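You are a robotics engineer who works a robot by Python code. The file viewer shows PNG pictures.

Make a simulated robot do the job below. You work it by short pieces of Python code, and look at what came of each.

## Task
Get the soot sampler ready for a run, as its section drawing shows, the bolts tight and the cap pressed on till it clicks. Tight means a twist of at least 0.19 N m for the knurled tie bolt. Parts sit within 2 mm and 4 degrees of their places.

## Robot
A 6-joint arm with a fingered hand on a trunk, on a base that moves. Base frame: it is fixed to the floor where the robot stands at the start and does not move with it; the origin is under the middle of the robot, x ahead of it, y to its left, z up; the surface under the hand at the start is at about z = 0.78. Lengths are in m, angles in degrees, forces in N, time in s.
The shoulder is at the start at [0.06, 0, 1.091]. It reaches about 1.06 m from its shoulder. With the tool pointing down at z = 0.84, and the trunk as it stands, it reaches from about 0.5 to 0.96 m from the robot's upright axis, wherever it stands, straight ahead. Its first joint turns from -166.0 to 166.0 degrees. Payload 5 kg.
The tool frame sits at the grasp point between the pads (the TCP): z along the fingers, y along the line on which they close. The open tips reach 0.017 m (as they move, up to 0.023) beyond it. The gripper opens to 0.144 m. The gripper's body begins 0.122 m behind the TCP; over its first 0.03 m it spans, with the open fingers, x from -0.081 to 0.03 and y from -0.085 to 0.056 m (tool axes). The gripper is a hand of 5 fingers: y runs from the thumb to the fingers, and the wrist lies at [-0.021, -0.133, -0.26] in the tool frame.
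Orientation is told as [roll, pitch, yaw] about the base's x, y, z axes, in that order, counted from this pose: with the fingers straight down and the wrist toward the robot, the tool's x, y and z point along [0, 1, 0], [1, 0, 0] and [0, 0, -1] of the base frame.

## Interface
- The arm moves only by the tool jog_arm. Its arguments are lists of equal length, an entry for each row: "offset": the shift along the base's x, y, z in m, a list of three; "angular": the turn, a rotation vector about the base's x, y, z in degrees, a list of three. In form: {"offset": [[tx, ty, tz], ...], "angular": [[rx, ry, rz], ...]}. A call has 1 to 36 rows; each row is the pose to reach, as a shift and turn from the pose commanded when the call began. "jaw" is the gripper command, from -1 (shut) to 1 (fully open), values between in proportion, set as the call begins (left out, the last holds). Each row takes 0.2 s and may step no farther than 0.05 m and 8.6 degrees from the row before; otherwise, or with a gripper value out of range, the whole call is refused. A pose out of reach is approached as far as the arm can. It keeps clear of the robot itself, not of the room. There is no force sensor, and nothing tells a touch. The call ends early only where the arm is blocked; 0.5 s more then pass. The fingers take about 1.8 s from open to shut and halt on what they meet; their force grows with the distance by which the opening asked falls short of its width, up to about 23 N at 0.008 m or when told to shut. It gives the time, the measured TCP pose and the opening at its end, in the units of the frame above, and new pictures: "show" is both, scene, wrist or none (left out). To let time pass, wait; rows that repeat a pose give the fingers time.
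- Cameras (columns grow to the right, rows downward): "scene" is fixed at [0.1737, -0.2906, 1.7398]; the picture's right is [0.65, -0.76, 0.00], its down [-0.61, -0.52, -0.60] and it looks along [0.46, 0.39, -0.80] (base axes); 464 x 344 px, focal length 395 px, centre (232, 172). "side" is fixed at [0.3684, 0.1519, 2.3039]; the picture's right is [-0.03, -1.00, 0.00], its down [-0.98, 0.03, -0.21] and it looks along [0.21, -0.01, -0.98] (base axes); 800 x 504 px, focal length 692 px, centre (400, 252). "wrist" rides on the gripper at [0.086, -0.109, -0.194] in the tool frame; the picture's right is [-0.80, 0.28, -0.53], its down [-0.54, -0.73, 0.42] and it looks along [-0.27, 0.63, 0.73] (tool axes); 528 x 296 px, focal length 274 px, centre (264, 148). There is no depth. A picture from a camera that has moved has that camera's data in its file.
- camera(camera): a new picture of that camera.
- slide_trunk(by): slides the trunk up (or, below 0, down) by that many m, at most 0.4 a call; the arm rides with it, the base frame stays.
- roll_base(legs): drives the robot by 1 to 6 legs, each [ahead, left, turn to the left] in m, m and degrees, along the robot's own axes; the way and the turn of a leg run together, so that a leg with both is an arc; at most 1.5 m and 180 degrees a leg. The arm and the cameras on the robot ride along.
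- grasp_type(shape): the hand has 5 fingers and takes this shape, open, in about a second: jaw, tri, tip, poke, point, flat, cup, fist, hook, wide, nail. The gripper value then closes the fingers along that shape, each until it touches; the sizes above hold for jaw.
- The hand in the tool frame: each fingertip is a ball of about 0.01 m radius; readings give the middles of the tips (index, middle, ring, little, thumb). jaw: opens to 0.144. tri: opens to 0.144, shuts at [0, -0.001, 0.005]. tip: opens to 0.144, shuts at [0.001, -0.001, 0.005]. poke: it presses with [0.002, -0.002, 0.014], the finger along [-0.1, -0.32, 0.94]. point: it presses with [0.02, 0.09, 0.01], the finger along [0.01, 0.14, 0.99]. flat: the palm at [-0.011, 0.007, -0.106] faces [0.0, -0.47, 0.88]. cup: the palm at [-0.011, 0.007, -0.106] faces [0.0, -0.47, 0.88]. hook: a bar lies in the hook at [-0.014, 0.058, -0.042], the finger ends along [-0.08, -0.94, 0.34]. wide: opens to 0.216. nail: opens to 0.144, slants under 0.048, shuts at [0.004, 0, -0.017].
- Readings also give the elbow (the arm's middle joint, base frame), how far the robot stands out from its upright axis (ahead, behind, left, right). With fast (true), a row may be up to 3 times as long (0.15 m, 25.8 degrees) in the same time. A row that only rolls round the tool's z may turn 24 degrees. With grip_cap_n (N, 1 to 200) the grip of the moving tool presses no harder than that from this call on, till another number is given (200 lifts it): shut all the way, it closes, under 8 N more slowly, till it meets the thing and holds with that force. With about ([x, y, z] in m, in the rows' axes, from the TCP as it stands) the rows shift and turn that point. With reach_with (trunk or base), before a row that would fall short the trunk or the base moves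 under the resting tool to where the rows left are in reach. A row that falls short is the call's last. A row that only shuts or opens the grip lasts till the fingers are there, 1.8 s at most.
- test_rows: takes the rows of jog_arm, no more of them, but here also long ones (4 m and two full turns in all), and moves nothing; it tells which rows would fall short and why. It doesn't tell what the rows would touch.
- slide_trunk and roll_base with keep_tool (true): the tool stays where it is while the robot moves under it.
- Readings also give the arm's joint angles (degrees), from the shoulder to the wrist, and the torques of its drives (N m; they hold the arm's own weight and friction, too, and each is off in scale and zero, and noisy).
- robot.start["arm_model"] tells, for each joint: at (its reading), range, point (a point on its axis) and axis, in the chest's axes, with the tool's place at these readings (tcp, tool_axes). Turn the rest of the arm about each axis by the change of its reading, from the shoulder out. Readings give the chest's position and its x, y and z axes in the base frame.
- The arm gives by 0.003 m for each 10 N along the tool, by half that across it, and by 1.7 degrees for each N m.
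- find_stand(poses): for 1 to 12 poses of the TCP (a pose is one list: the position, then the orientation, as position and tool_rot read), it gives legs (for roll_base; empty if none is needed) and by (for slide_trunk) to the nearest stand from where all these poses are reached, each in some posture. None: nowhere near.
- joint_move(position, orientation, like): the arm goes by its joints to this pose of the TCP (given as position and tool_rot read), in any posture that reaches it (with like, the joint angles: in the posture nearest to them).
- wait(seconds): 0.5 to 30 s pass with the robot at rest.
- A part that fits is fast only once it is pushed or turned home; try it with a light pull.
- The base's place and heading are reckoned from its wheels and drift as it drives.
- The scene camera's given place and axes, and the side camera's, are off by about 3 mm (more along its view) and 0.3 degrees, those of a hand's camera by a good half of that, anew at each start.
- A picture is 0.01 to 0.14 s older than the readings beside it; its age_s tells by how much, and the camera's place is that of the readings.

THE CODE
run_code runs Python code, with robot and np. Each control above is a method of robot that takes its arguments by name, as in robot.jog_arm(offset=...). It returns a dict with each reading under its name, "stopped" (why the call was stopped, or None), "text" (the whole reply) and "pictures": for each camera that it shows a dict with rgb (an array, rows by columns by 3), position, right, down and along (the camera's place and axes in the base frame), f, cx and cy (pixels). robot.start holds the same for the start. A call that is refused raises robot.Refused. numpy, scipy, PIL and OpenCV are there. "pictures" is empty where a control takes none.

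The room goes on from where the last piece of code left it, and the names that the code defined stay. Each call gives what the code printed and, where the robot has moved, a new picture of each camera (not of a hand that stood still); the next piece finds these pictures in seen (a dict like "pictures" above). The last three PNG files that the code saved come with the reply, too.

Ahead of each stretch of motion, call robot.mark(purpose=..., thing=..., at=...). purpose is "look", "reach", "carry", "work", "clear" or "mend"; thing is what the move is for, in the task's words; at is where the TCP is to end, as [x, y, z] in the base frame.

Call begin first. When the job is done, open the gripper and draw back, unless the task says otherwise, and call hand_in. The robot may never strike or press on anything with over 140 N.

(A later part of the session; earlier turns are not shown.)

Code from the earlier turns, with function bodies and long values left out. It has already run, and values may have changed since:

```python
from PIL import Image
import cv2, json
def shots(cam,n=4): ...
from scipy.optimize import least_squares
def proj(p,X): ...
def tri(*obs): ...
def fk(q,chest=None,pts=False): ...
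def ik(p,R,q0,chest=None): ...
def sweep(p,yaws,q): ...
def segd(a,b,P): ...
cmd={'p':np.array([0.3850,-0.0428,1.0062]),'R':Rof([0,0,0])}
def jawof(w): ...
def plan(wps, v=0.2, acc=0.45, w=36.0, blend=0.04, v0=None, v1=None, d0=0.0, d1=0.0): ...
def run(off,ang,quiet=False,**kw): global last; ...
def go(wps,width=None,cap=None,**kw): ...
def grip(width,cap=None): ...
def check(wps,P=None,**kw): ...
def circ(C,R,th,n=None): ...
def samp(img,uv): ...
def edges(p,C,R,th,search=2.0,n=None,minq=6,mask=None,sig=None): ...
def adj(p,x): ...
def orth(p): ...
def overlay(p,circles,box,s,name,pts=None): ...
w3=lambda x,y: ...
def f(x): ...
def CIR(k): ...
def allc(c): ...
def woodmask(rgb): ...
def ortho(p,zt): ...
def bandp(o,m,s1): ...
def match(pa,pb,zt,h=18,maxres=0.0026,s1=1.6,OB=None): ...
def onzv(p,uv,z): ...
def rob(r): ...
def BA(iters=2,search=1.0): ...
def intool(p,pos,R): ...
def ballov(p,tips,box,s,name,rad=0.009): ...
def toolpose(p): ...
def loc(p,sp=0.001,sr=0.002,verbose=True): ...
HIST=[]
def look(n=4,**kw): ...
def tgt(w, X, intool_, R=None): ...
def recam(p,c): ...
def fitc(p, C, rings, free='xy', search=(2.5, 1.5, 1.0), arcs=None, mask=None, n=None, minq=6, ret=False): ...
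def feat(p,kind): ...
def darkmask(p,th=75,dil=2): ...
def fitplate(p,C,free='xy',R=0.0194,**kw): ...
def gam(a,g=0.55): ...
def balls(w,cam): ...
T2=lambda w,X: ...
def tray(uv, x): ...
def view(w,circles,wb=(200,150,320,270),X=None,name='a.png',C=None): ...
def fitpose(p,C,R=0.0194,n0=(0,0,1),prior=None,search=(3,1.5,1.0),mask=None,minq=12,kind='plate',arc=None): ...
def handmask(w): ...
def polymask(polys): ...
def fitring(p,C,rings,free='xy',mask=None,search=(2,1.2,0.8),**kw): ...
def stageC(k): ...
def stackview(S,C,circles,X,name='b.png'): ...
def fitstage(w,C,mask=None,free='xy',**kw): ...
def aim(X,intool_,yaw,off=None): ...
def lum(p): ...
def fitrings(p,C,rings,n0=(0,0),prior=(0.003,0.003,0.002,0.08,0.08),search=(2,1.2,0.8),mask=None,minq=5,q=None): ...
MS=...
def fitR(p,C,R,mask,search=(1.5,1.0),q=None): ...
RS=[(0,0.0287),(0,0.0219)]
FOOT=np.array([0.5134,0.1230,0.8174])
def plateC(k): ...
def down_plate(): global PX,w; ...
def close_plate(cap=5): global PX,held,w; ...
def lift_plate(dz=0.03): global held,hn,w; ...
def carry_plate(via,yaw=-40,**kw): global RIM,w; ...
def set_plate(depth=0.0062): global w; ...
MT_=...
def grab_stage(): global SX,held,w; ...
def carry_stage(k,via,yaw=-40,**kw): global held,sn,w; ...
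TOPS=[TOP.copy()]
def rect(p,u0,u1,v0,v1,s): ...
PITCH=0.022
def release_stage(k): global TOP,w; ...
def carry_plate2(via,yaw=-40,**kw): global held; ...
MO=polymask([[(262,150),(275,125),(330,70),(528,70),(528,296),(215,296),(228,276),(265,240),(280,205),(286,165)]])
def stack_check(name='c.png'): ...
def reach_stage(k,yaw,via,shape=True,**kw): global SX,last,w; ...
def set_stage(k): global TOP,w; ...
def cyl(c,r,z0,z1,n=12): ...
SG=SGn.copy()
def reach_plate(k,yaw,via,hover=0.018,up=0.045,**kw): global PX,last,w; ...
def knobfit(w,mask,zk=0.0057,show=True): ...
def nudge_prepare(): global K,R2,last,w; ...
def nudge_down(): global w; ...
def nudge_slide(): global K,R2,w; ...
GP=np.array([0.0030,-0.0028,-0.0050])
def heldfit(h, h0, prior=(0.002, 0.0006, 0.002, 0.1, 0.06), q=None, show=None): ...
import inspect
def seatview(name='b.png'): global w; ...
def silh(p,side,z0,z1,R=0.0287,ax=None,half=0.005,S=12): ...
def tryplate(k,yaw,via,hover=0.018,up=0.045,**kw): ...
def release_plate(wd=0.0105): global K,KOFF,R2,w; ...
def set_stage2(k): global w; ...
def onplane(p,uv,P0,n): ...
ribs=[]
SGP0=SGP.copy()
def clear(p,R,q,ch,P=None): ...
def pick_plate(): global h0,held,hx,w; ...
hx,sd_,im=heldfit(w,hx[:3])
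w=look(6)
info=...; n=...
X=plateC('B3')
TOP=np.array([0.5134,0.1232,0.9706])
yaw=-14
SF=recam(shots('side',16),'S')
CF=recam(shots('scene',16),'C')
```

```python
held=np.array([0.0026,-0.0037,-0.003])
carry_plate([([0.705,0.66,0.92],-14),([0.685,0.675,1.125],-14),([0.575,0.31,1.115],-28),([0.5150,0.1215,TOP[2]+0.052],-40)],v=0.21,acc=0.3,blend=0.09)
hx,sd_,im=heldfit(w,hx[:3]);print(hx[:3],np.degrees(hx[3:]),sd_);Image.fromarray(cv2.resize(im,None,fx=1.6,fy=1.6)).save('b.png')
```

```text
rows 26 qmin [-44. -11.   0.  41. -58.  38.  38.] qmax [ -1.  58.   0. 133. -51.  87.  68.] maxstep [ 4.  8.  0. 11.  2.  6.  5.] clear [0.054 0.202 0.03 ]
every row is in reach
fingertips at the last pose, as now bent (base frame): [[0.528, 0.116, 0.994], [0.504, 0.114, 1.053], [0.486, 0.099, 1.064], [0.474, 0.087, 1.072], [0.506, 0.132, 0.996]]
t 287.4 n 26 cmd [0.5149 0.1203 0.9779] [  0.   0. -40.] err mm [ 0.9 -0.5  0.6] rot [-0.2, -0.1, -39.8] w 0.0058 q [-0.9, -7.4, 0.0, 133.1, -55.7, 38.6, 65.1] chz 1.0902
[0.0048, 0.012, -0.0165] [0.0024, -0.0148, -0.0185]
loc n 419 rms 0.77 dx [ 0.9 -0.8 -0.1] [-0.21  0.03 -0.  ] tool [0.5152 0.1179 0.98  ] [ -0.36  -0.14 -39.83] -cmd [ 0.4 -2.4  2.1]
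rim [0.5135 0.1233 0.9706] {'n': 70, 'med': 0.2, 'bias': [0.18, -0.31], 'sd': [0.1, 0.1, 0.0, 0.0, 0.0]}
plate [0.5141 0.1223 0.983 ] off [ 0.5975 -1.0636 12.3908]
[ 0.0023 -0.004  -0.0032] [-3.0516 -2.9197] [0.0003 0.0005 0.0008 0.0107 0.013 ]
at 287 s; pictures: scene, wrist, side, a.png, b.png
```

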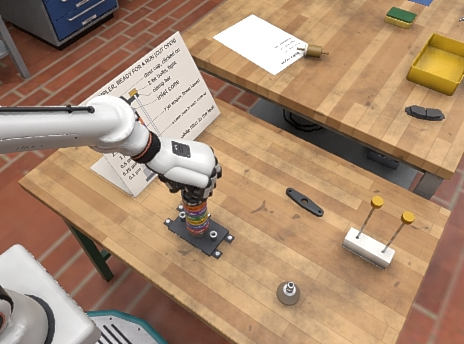

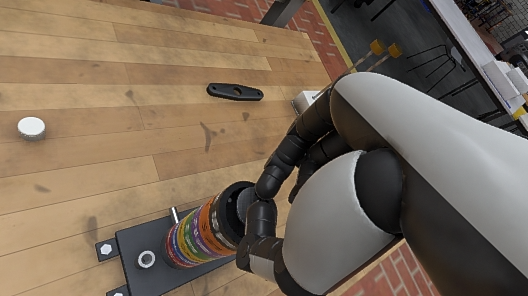

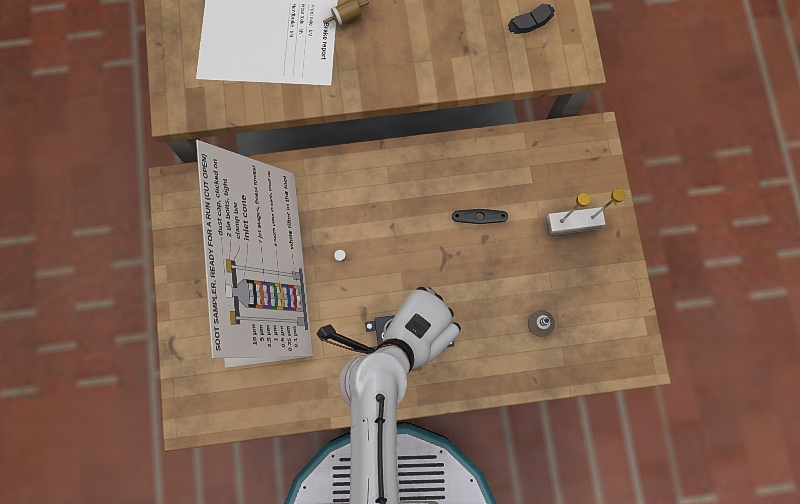

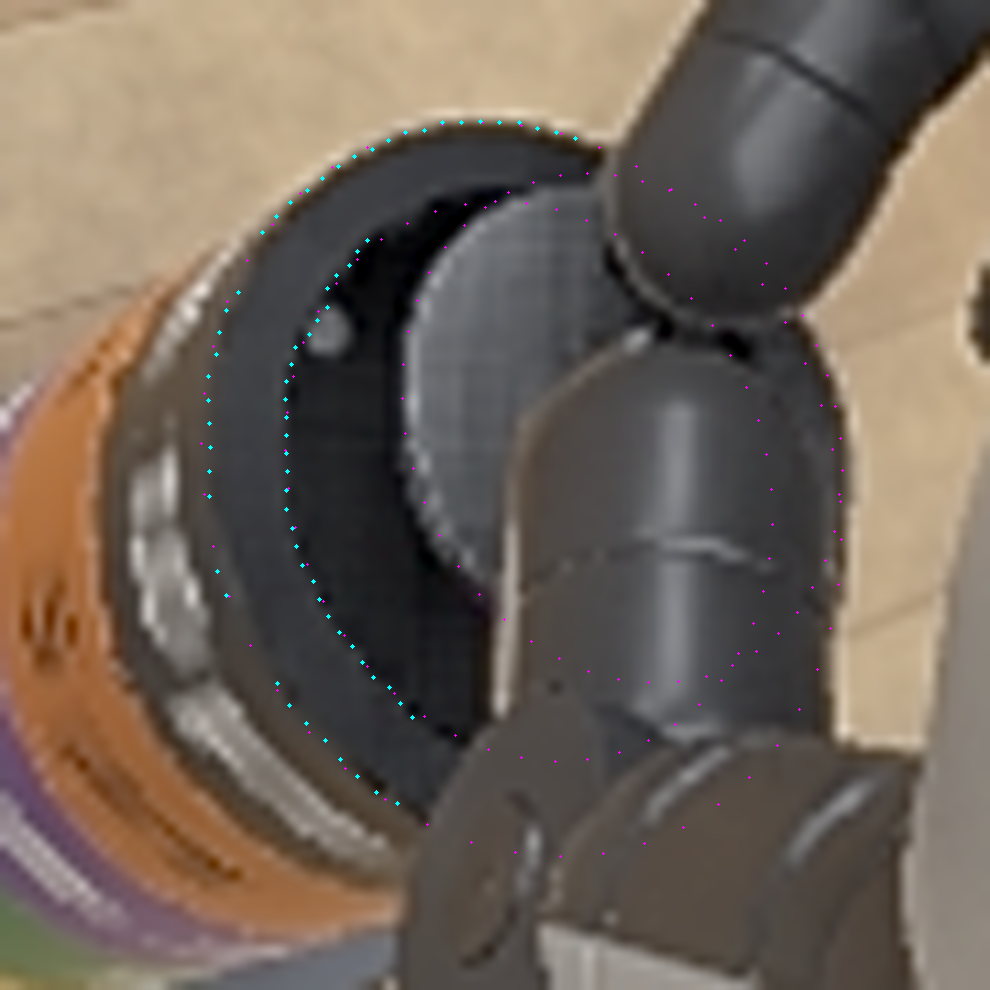

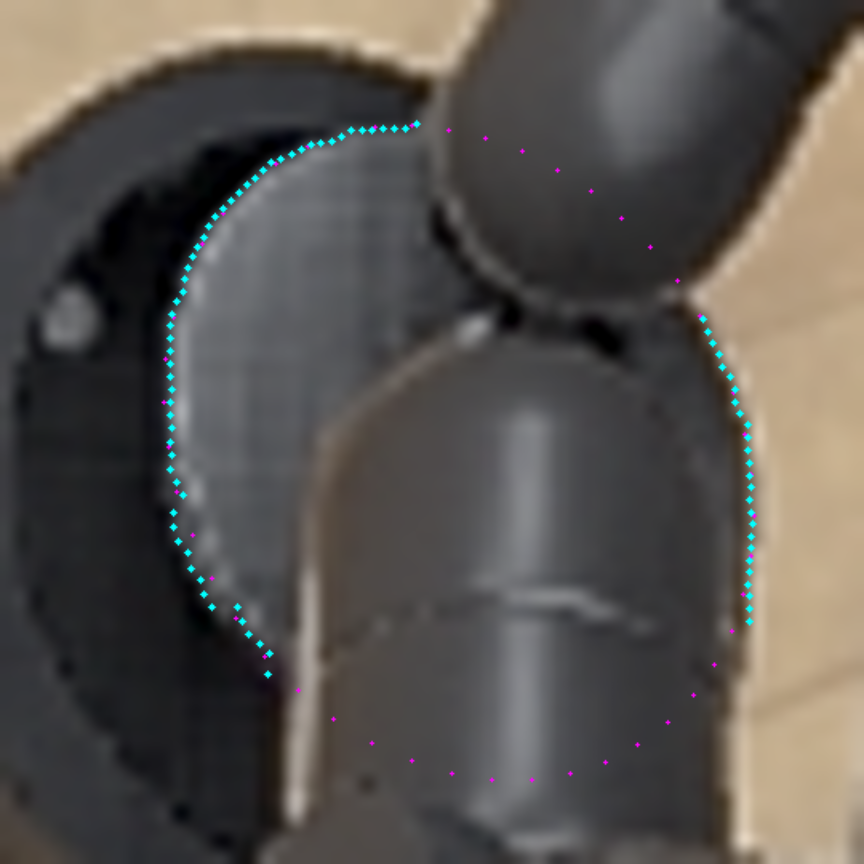

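```python
held=np.array([0.0025,-0.0037,-0.003])
RIM[:2]=0.5*(RIM[:2]+FOOT[:2])
if set_plate(0.006): release_plate(0.011)
```

```text
t 288.7 n 5 cmd [0.5143 0.1213 0.9625] [  0.   0. -40.] err mm [0.8 1.1 1.1] rot [-0.2, -0.1, -39.8] w 0.0058 q [-1.2, -5.9, 0.0, 134.2, -58.2, 36.8, 69.4] chz 1.0902
[0.0048, 0.012, -0.0165] [0.0024, -0.0148, -0.0185] [0.14, -14.86, -1.8, -15.71, -1.05, -0.74, -0.11] [0.09, -13.84, -1.75, -16.55, -1.11, -0.92, -0.1]
loc n 416 rms 0.77 dx [-0.7  0.1  0.8] [-0.11  0.   -0.1 ] tool [0.5149 0.1201 0.9642] [ -0.37  -0.1  -39.83] -cmd [ 0.6 -1.2  1.7]
off [ 0.1956  1.2203 -3.389 ]
at 289 s; pictures: scene, wrist, side, b.png
```

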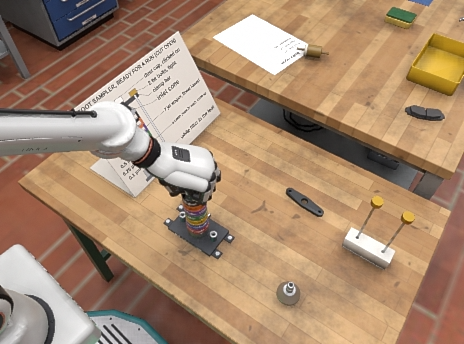

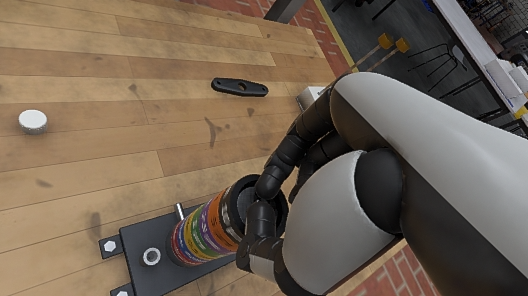

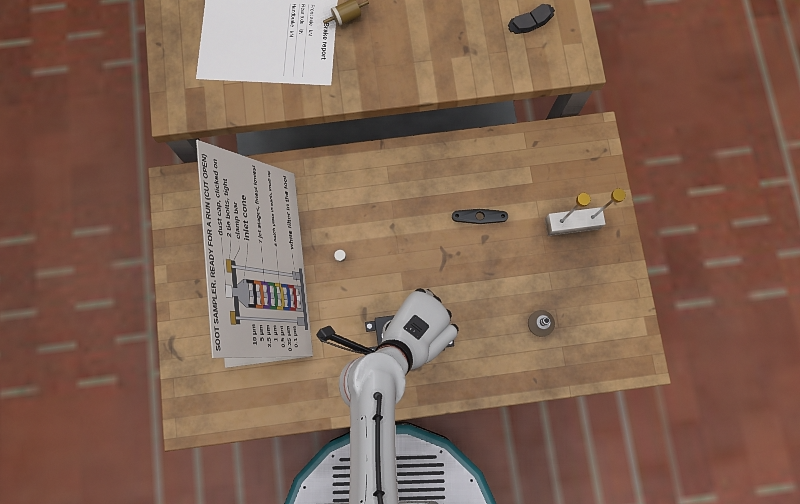

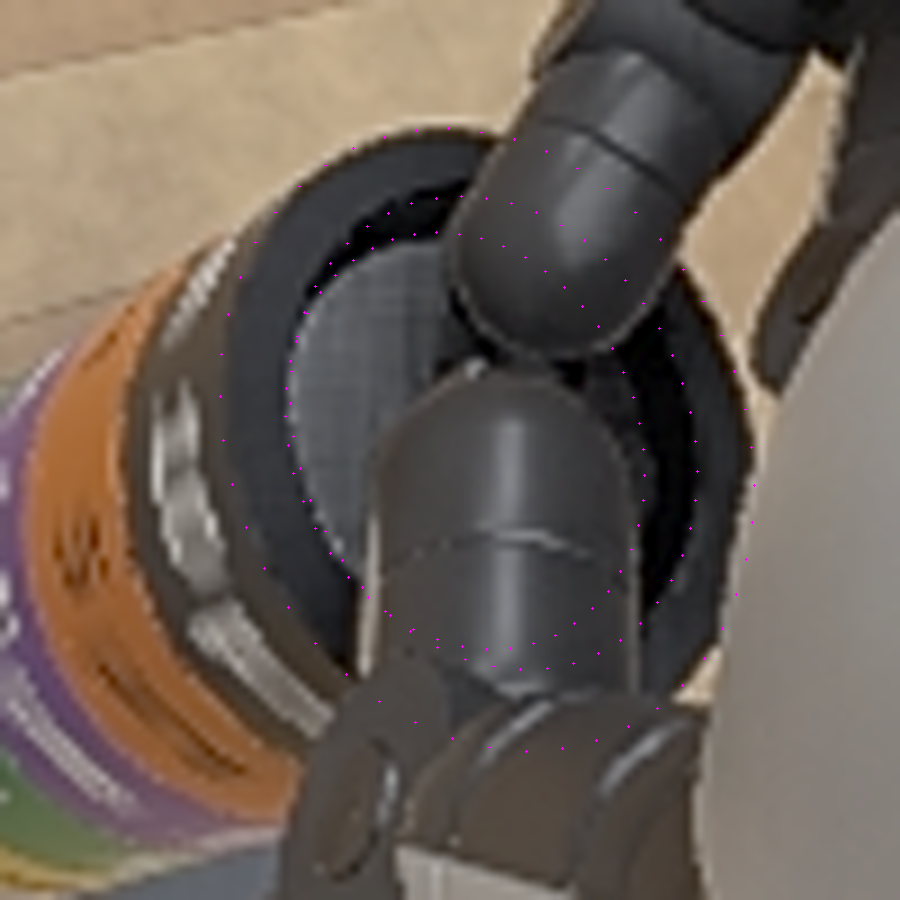

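```python
go([(cmd['p']+[-0.0002,-0.0017,0],None)],v=0.005)
w=look()
X=w['tp']+w['tR']@held;off=(X-RIM)*1e3;print('off',off)
if np.linalg.norm(off[:2])<0.9: release_plate(0.011)
```

```text
t 289.5 n 2 cmd [0.5141 0.1196 0.9625] [  0.   0. -40.] err mm [ 0.  -0.9  1.5] rot [-0.1, -0.1, -39.7] w 0.0058 q [-0.9, -6.0, 0.0, 134.3, -58.2, 36.5, 69.3] chz 1.0902
loc n 417 rms 0.79 dx [-2.  -0.8 -0.2] [-0.2   0.09 -0.14] tool [0.5142 0.1182 0.9641] [ -0.34  -0.14 -39.8 ] -cmd [ 0.1 -1.4  1.6]
off [-0.4621 -0.658  -3.498 ]
t 290.8 n 1 cmd [0.5141 0.1196 0.9625] [  0.   0. -40.] err mm [-0.4 -0.9  1.4] rot [-0.2, -0.1, -39.8] w 0.0111 q [-0.9, -6.0, 0.0, 134.4, -58.2, 36.5, 69.3] chz 1.0901
tips [0.0044, 0.0164, -0.0163] [0.0027, -0.0172, -0.0182]
t 292.0 n 4 cmd [0.5141 0.1196 1.0005] [  0.   0. -40.] err mm [0.1 0.8 1.1] rot [-0.1, -0.2, -39.8] w 0.0122 q [-0.9, -9.7, 0.0, 131.8, -53.0, 41.6, 60.0] chz 1.0902
loc n 421 rms 0.78 dx [-0.6  0.4  0.9] [-0.27 -0.03 -0.03] tool [0.5141 0.1181 1.0024] [ -0.26  -0.22 -39.83] -cmd [ 0.  -1.5  1.9]
rim [0.5144 0.1228 0.9706] knob off [-0.2161 -1.18  ] 1.2 {'n': 111, 'med': 0.18, 'bias': [-0.17, -0.18], 'sd': [0.1, 0.1, 0.0, 0.0, 0.0]}
abs [ 0.7488 -1.3712]
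at 292 s; pictures: scene, wrist, side, a.png
```

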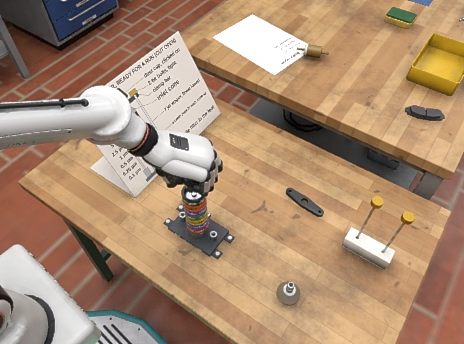

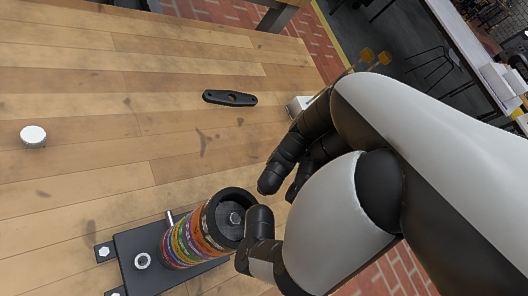

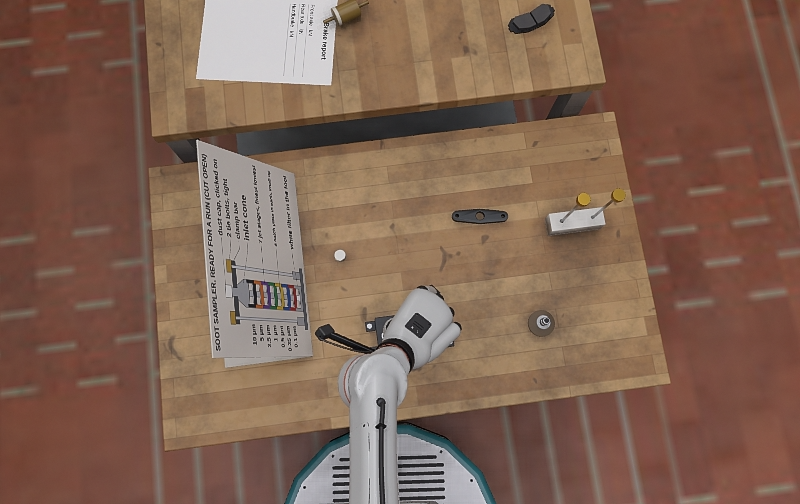

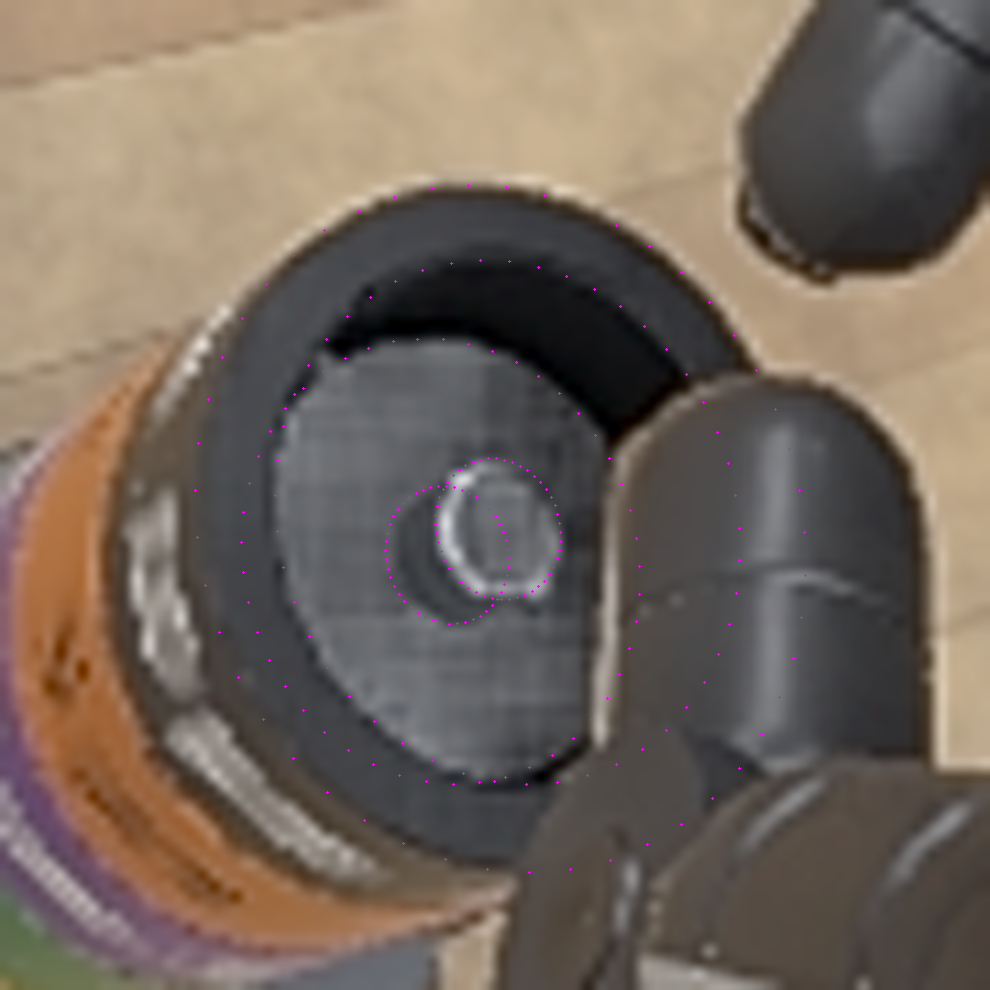

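```python
def views(X,rad,maxn=6,S=420,minpx=12,mask=None):
    out=[]
    for i,h in enumerate(HIST):
        d=(X-h['position'])@np.array(h['along'])
        if d<0.05: continue
        u=proj(h,X);r=rad*h['f']/d
        if u[0]<10 or u[0]>518 or u[1]<8 or u[1]>288: continue
        if MO[int(u[1]),int(u[0])]: continue
        out.append((d,i,u,r))
    out.sort(key=lambda t:t[0]);return out
CN=np.array([0.527,-0.165,0.81])
v_=views(CN,0.045);print([(i,round(d,3),u.round()) for d,i,u,r in v_])
def patch(h,X,rad,S=450,g=0.7):
    d=(X-h['position'])@np.array(h['along']);u=proj(h,X);r=rad*h['f']/d;s=S/(2*r)
    M=np.array([[s,0,S/2-(u[0]-0.5)*s-0.5],[0,s,S/2-(u[1]-0.5)*s-0.5]])
    return cv2.warpAffine(gam(h['rgb'],g),M,(S,S),flags=cv2.INTER_CUBIC),(lambda P_:(proj(h,P_)-u)*s+S/2)
ims=[patch(HIST[i],CN,0.05,600)[0] for d,i,u,r in v_[:2]]+[patch(CF,CN,0.05,600)[0]]
Image.fromarray(np.hstack(ims)).save('a.png')
# drawing, rectified from the overhead camera
ey=(SG[3]-SG[0]);ey/=np.linalg.norm(ey);e1=(SG[1]-SG[0]);e1/=np.linalg.norm(e1)
U,V=np.meshgrid(np.arange(0.05,0.24,0.0002),np.arange(0.28,0.13,-0.0002))
XX=SG[0]+U[...,None]*e1+V[...,None]*ey
o=[]
for P_ in(SF,CF):
    uv=proj(P_,XX.reshape(-1,3)).reshape(U.shape+(2,)).astype(np.float32)
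    o.append(cv2.remap(P_['rgb'],uv[...,0]-0.5,uv[...,1]-0.5,cv2.INTER_CUBIC))
Image.fromarray(np.hstack(o)).save('b.png')
```

```text
[(67, np.float64(0.31), array([286.,  97.])), (66, np.float64(0.335), array([269., 111.]))]
at 292 s; pictures: a.png, b.png
```

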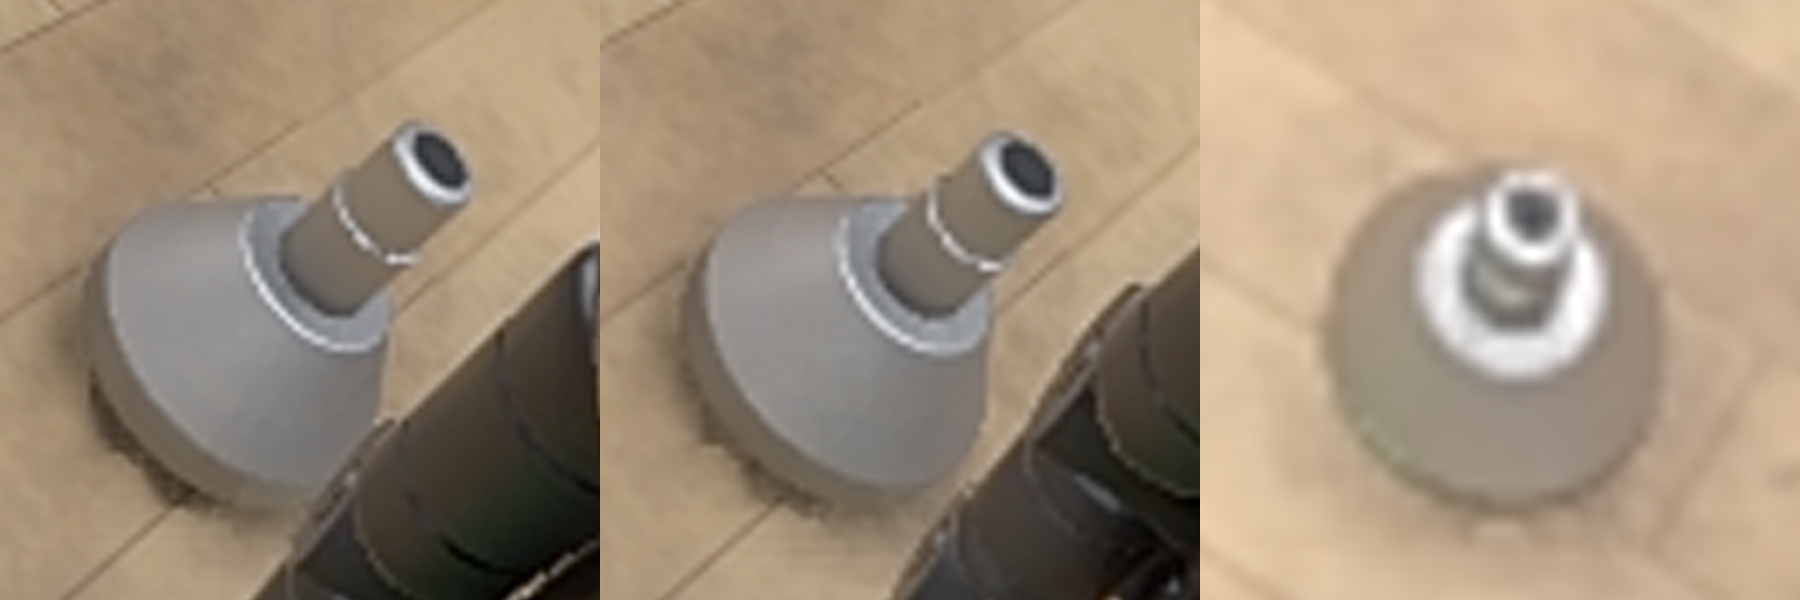

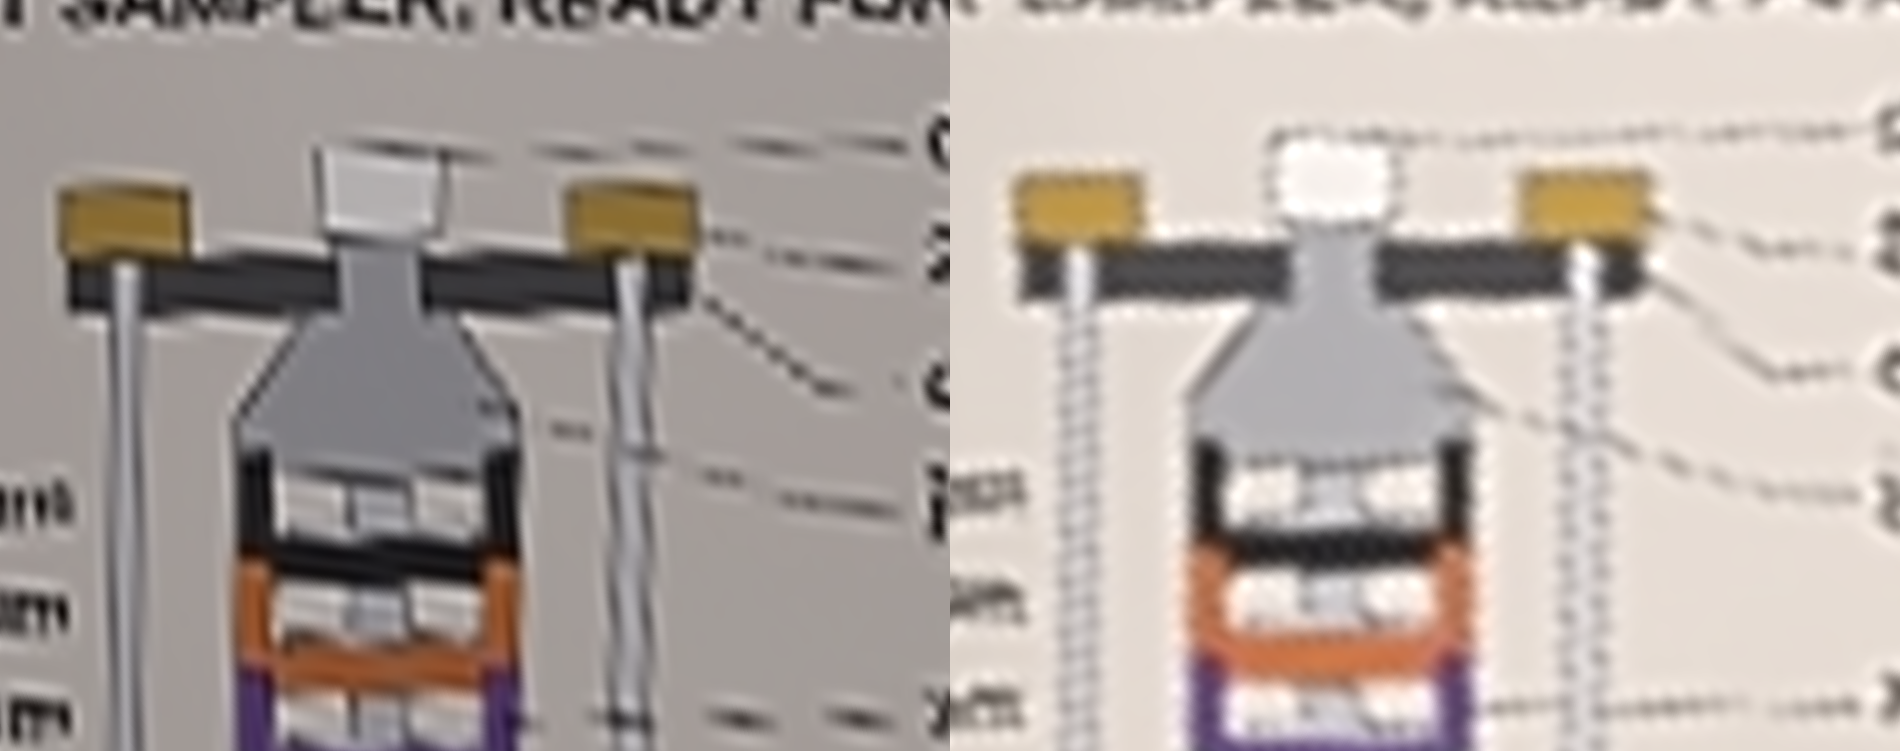

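```python
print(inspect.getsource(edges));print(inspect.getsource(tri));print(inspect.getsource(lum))
h67,h66=HIST[67],HIST[66]
def unpatch(h,X,rad,S,xy):
    d=(X-h['position'])@np.array(h['along']);u=proj(h,X);r=rad*h['f']/d;s=S/(2*r)
    return (np.array(xy)-S/2)/s+u
top=[(h67,unpatch(h67,CN,0.05,600,(436,164))),(h66,unpatch(h66,CN,0.05,600,(423,173))),(CF,unpatch(CF,CN,0.05,600,(331,215)))]
im,f_=patch(SF,CN,0.05,600);Image.fromarray(im).save('a.png')
print(tri(top))
```

```text
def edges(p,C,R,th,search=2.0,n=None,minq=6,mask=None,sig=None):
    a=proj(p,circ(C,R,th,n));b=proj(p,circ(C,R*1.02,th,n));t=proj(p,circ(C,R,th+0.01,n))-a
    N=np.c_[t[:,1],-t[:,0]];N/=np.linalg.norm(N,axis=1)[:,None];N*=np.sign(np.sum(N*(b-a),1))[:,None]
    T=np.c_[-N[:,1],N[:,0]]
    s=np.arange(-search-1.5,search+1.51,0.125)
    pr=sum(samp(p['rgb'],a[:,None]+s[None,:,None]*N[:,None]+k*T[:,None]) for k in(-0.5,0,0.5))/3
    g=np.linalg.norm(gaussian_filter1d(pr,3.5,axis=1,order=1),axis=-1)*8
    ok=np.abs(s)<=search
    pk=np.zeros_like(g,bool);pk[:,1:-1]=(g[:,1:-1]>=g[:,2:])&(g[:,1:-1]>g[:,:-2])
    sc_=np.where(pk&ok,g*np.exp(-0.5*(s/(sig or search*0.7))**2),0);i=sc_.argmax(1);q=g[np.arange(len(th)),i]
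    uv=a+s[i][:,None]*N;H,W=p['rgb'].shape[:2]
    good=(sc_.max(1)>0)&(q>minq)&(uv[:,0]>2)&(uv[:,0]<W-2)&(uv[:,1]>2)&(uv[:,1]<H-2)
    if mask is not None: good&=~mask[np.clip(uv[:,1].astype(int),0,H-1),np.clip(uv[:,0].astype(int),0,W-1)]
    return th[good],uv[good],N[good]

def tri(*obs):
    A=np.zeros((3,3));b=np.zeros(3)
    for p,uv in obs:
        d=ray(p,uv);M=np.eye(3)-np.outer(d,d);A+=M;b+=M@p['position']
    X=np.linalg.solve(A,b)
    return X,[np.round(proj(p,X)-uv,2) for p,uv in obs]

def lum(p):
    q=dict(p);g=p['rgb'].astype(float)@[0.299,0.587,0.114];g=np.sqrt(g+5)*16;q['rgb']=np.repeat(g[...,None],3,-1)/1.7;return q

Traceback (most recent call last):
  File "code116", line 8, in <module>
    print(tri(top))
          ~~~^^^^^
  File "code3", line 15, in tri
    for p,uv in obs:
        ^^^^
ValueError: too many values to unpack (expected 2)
at 292 s; pictures: a.png
```

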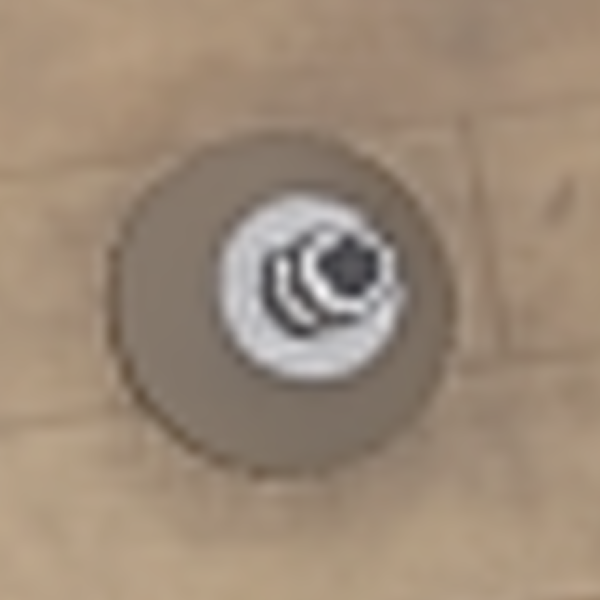

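```python
top.append((SF,unpatch(SF,CN,0.05,600,(349,266))))
Xt,e=tri(*top);print(Xt,e)
def multifit(viewlist,x0,model,prior,search=(2.0,1.2,0.8),minq=5):
    # model(x)-> list of (centre,R,n); viewlist: (pic, [(circle index, a0, half)], mask, weight)
    x=np.array(x0,float);x0=x.copy()
    for se in search:
        E=[];M=model(x)
        for p_,L,mask,wt in viewlist:
            q=lum(p_);az=np.arctan2(p_['position'][1]-M[0][0][1],p_['position'][0]-M[0][0][0])
            for i,a0,hf in L:
                th=az+np.radians(a0)+np.radians(np.arange(-hf,hf,5.))
                t_,uv,N=edges(q,M[i][0],M[i][1],th,se,n=M[i][2],mask=mask,minq=minq)
                if len(t_): E.append((p_,i,t_,uv,N,wt))
        def res(x):
            M=model(x);return [np.sum((proj(p_,circ(M[i][0],M[i][1],t_,M[i][2]))-uv)*N,1) for p_,i,t_,uv,N,wt in E]
        s=least_squares(lambda x:np.r_[np.concatenate([rob(r/0.2)*0.5*e[5] for r,e in zip(res(x),E)]),(x-x0)/np.array(prior)],x,x_scale=np.array(prior));x=s.x
    return x,[(e[1],len(r),round(float(np.median(r)),2),round(float(np.median(np.abs(r))),2)) for r,e in zip(res(x),E)],np.sqrt(np.diag(np.linalg.inv(s.jac.T@s.jac)))
def conemodel(x):
    c=lambda z:np.array([x[0],x[1],z])
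    return [(c(x[2]),x[3],None),(c(x[4]),x[5],None),(c(x[6]),x[7],None),(c(x[4]),x[8],None),(c(x[9]),x[10],None)]
x0=[Xt[0],Xt[1],0.7945,0.0287,0.815,0.015,Xt[2],0.0048,0.008,0.830,0.0087]
VL=[(h,[(0,0,80),(1,0,100),(2,0,180),(3,0,70)],MS,1) for h in(h66,h67)]+[(SF,[(0,180,100),(1,60,110),(2,0,180)],None,0.6),(CF,[(1,0,120),(2,0,180)],None,0.6)]
xc,info,sd_=multifit(VL,x0,conemodel,[.002,.002,.002,.0003,.003,.002,.002,.001,.001,.001,.001]);print(xc,info,sd_)
def showmodel(pics,X,rad,M,S=600,name='a.png',g=0.7):
    o=[]
    for h in pics:
        im,f_=patch(h,X,rad,S,g)
        for c,R,n in M:
            for u in f_(circ(c,R,np.linspace(0,2*np.pi,48,endpoint=False),n)): cv2.circle(im,(int(u[0]),int(u[1])),1,(255,0,255),-1)
        o.append(im)
    Image.fromarray(np.hstack(o)).save(name)
showmodel([h67,SF,CF],CN,0.045,conemodel(xc)+[(np.r_[xc[:2],0.7865],0.0287,None),(np.r_[xc[:2],xc[6]-0.001],0.008,None)])
```

```text
[ 0.5284 -0.1655  0.8455] [array([-0.14, -0.17]), array([ 0.09, -0.04]), array([0.09, 0.04]), array([-0.12,  0.12])]
[ 0.5282 -0.1657  0.7956  0.0286  0.8152  0.015   0.8463  0.0051  0.0078  0.83    0.0087] [(0, 30, 0.03, 0.08), (1, 37, -0.05, 0.16), (2, 72, -0.06, 0.07), (3, 28, 0.03, 0.06), (0, 29, 0.04, 0.09), (1, 35, -0.01, 0.08), (2, 72, -0.07, 0.08), (3, 28, 0.06, 0.16), (0, 40, -0.2, 0.2), (1, 44, 0.09, 0.09), (2, 72, 0.18, 0.18), (1, 48, 0.02, 0.07), (2, 72, 0.43, 0.43)] [0.0001 0.0002 0.0003 0.0001 0.0002 0.0001 0.0001 0.     0.0002 0.001  0.001 ]
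at 292 s; pictures: a.png
```

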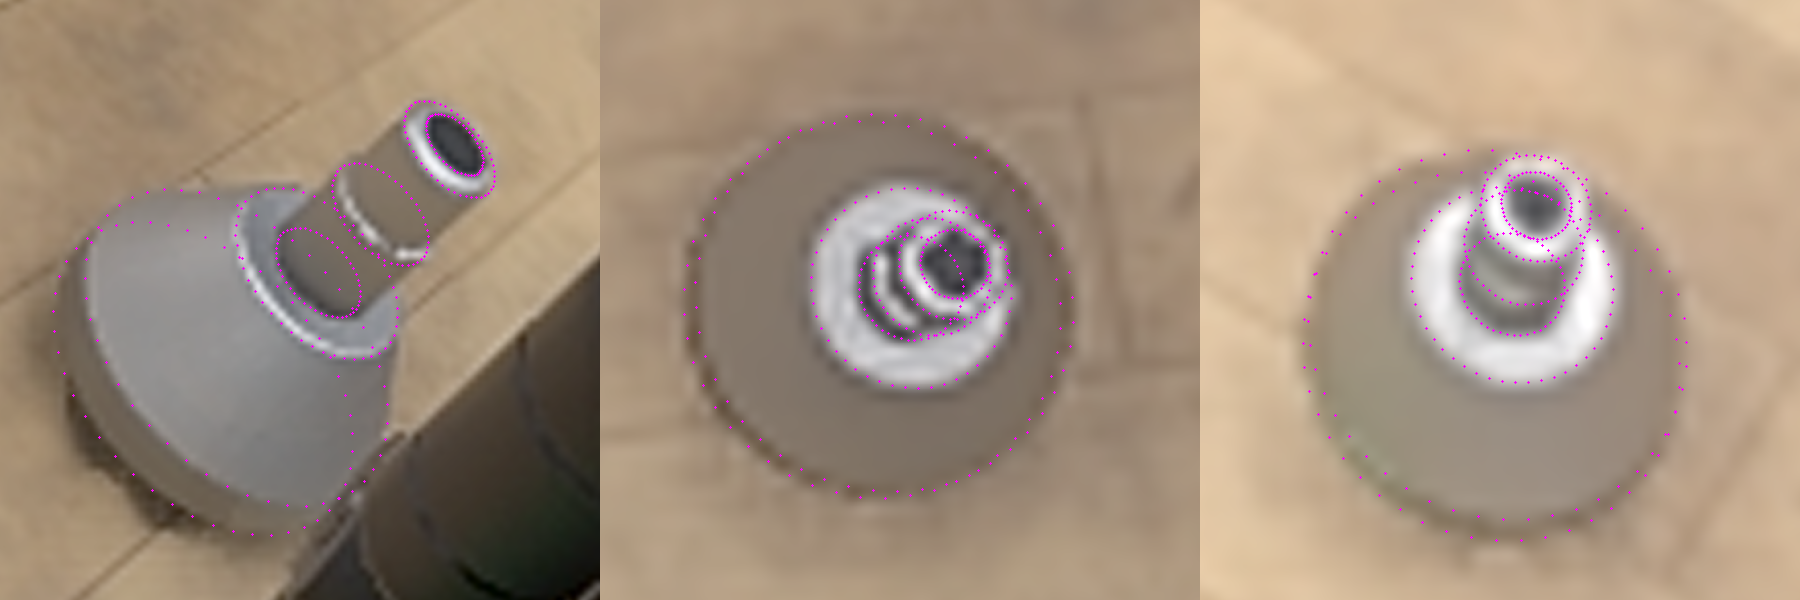

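```python
STK=cyl(FOOT,0.029,0.82,0.972)
SGP=np.vstack([SGP0]+ribs[:2])
CX=np.array([xc[0],xc[1],0.8463])
yaw=-68
GC=np.array([0.0007,-0.0027,-0.0035])   # tube top in the tool frame when gripped
p=aim(CX,[GC[0],GC[1],0.030],yaw)
wp=[([0.522,-0.03,1.01],-55),(p+[0,0.004,0.045],yaw),(p,yaw)]
check(wp+[(p-[0,0,0.034],yaw)],P=np.vstack([SGP,STK[STK[:,2]<0.96]]),v=0.2,blend=0.06)
robot.mark(purpose='reach',thing='inlet cone',at=[0.528,-0.166,0.842])
last=robot.grasp_type(shape='tip')
go(wp,width=0.036,cap=12,v=0.17,blend=0.06)
w=look(6)
def conerel(x):
    # x: tube top, tilt
    n=np.array([x[3],x[4],1.]);n/=np.linalg.norm(n);c=lambda d:x[:3]-n*d
    return [(c(0.0507),0.0286,n),(c(0.0311),0.015,n),(c(0),0.0051,n),(c(0.0311),0.0078,n),(c(0.0599),0.0287,n),(c(0.001),0.008,n)]
xk,info,sd_=multifit([(w,[(0,0,100),(1,0,110),(2,0,180),(3,0,70)],MS,1)],np.r_[CX,0,0],conerel,[.002,.002,1e-5,1e-4,1e-4]);print(xk,info,T2(w,xk[:3]),w['tips'])
showmodel([w],xk[:3]-[0,0,0.02],0.055,conerel(xk),900)
stack_check()
```

```text
rows 12 qmin [  0.  -9.   0. 116. -77.  27.  57.] qmax [ 30.  25.   0. 131. -51.  42.  94.] maxstep [5. 5. 0. 2. 7. 3. 9.] clear [0.139 0.13  0.032]
every row is in reach
fingertips at the last pose, as now bent (base frame): [[0.539, -0.182, 0.856], [0.516, -0.167, 0.907], [0.492, -0.171, 0.919], [0.476, -0.176, 0.928], [0.525, -0.15, 0.858]]
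t 296.2 n 13 cmd [ 0.5281 -0.1672  0.8745] [  0.   0. -68.] err mm [-0.5 -0.5  0.1] rot [-0.1, 0.2, -67.8] w 0.0361 q [30.1, 20.8, 0.0, 116.0, -68.1, 28.7, 82.9] chz 1.0916
loc n 174 rms 0.9 dx [-1.  -0.8  0.7] [-0.    0.1  -0.15] tool [ 0.5269 -0.1687  0.8761] [ -0.21   0.25 -67.93] -cmd [-1.1 -1.6  1.6]
[ 0.5284 -0.1655  0.8463 -0.     -0.    ] [(0, 30, 0.05, 0.17), (1, 39, 0.17, 0.21), (2, 72, -0.08, 0.08), (3, 28, -0.33, 0.33)] [ 0.0027 -0.0023  0.0298] [[ 0.001   0.0285  0.0043]
 [ 0.0003 -0.0297  0.0044]]
side top [1.5323 0.1788 0.    ] 183 0.21
  plate [ -1.1555  -1.8542 -14.9999] 100 0.21
scene top [0.3831 0.4877 0.    ] 83 0.4
at 296 s; pictures: scene, wrist, side, a.png, c.png
```

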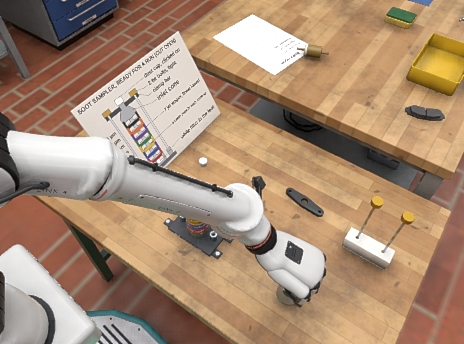

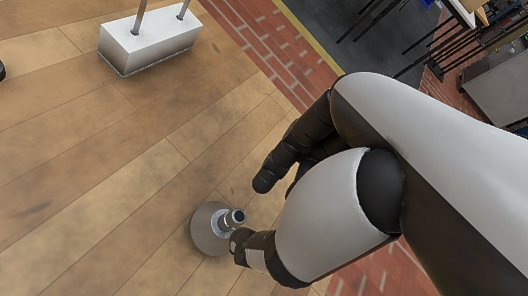

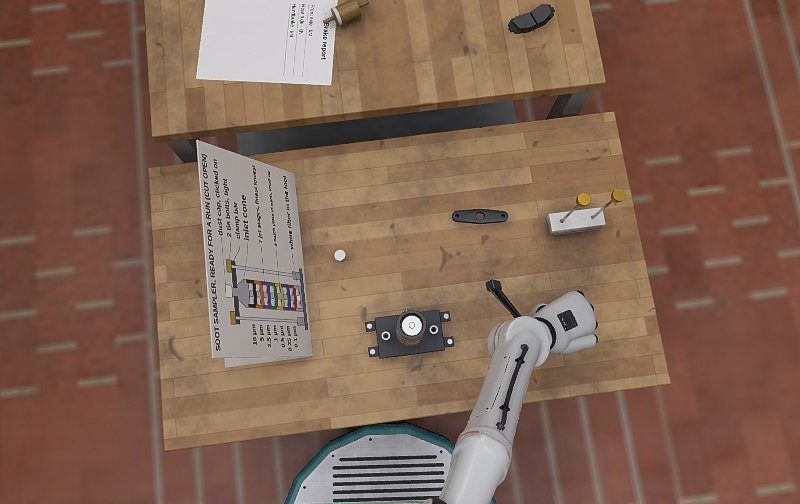

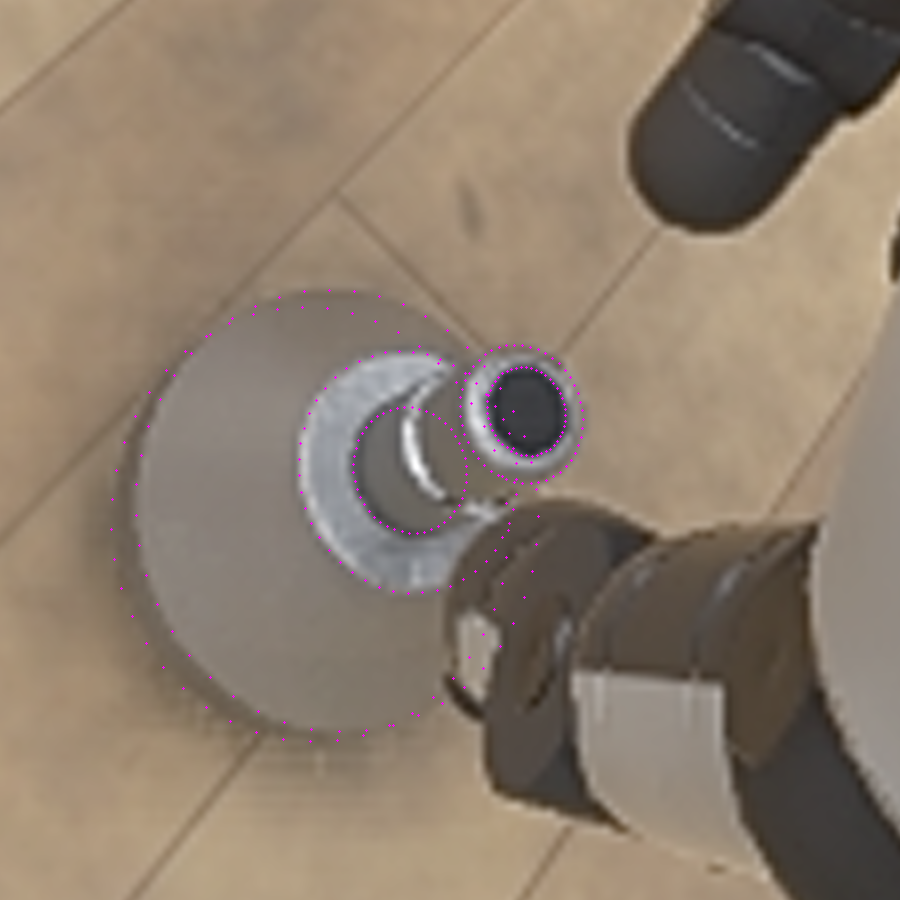

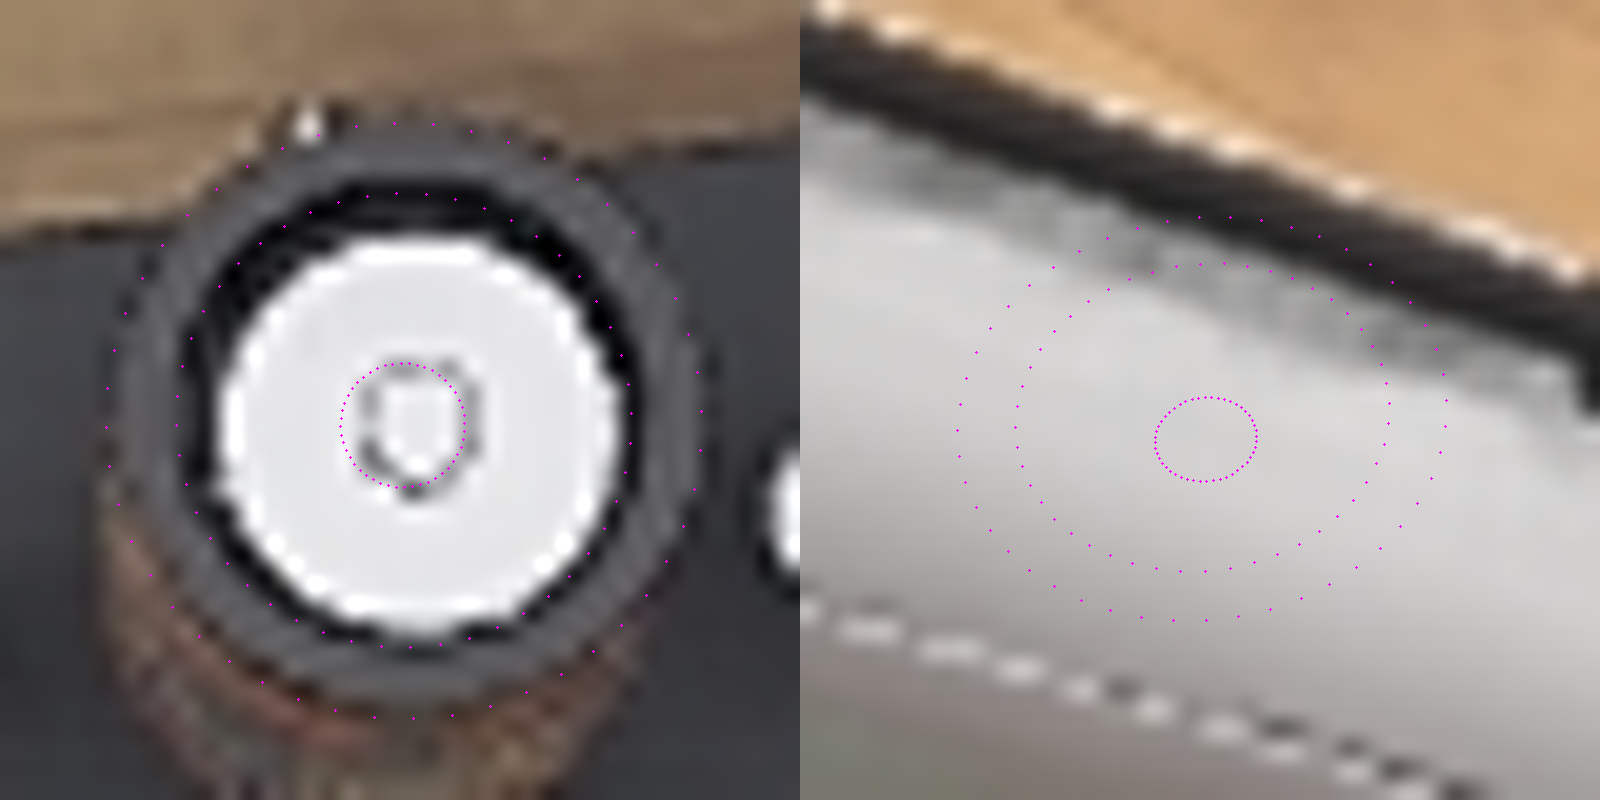

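```python
CX=xk[:3].copy()
p=tgt(w,CX,GC)
go([(np.r_[p[:2],cmd['p'][2]-0.008],None),(p,None)],v=0.05,blend=0.004,v1=0.02,d1=0.004)
w=look(6);print(T2(w,CX),w['tips'])
if np.linalg.norm((T2(w,CX)-GC)[:2])<0.0013:
    grip(0,cap=14)
    w=look(6)
    HM=handmask if not callable(handmask) else None
    print(T2(w,CX),w['tips'])
showmodel([w],CX-[0,0,0.02],0.055,conerel(np.r_[CX,0,0]),900)
```

```text
t 298.0 n 5 cmd [ 0.5299 -0.1667  0.8411] [  0.   0. -68.] err mm [ 0.4 -0.2 -0.3] rot [-0.1, 0.2, -67.8] w 0.0361 q [29.9, 24.7, 0.0, 116.1, -76.0, 26.9, 92.7] chz 1.0916
loc n 155 rms 0.91 dx [-0.8  0.1  0.5] [-0.08  0.03 -0.1 ] tool [ 0.5287 -0.1682  0.843 ] [ -0.21   0.23 -67.92] -cmd [-1.1 -1.5  1.9]
[ 0.0007 -0.0026 -0.0033] [[ 0.001   0.0285  0.0043]
 [ 0.0003 -0.0297  0.0044]]
t 299.9 n 1 cmd [ 0.5299 -0.1667  0.8411] [  0.   0. -68.] err mm [ 0.2  0.1 -0.4] rot [-0.1, 0.2, -67.8] w 0.0125 q [29.8, 24.7, 0.0, 116.2, -76.0, 26.9, 92.8] chz 1.0915
tips [0.0019, 0.017, 0.006] [-0.0004, -0.0145, 0.0036]
loc n 158 rms 0.89 dx [-0.7  0.3  0.4] [-0.11  0.02 -0.11] tool [ 0.5287 -0.1678  0.8429] [ -0.24   0.2  -67.94] -cmd [-1.2 -1.1  1.7]
[ 0.0006 -0.0022 -0.0034] [[ 0.0019  0.017   0.006 ]
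 [-0.0004 -0.0145  0.0036]]
at 300 s; pictures: scene, wrist, side, a.png
```

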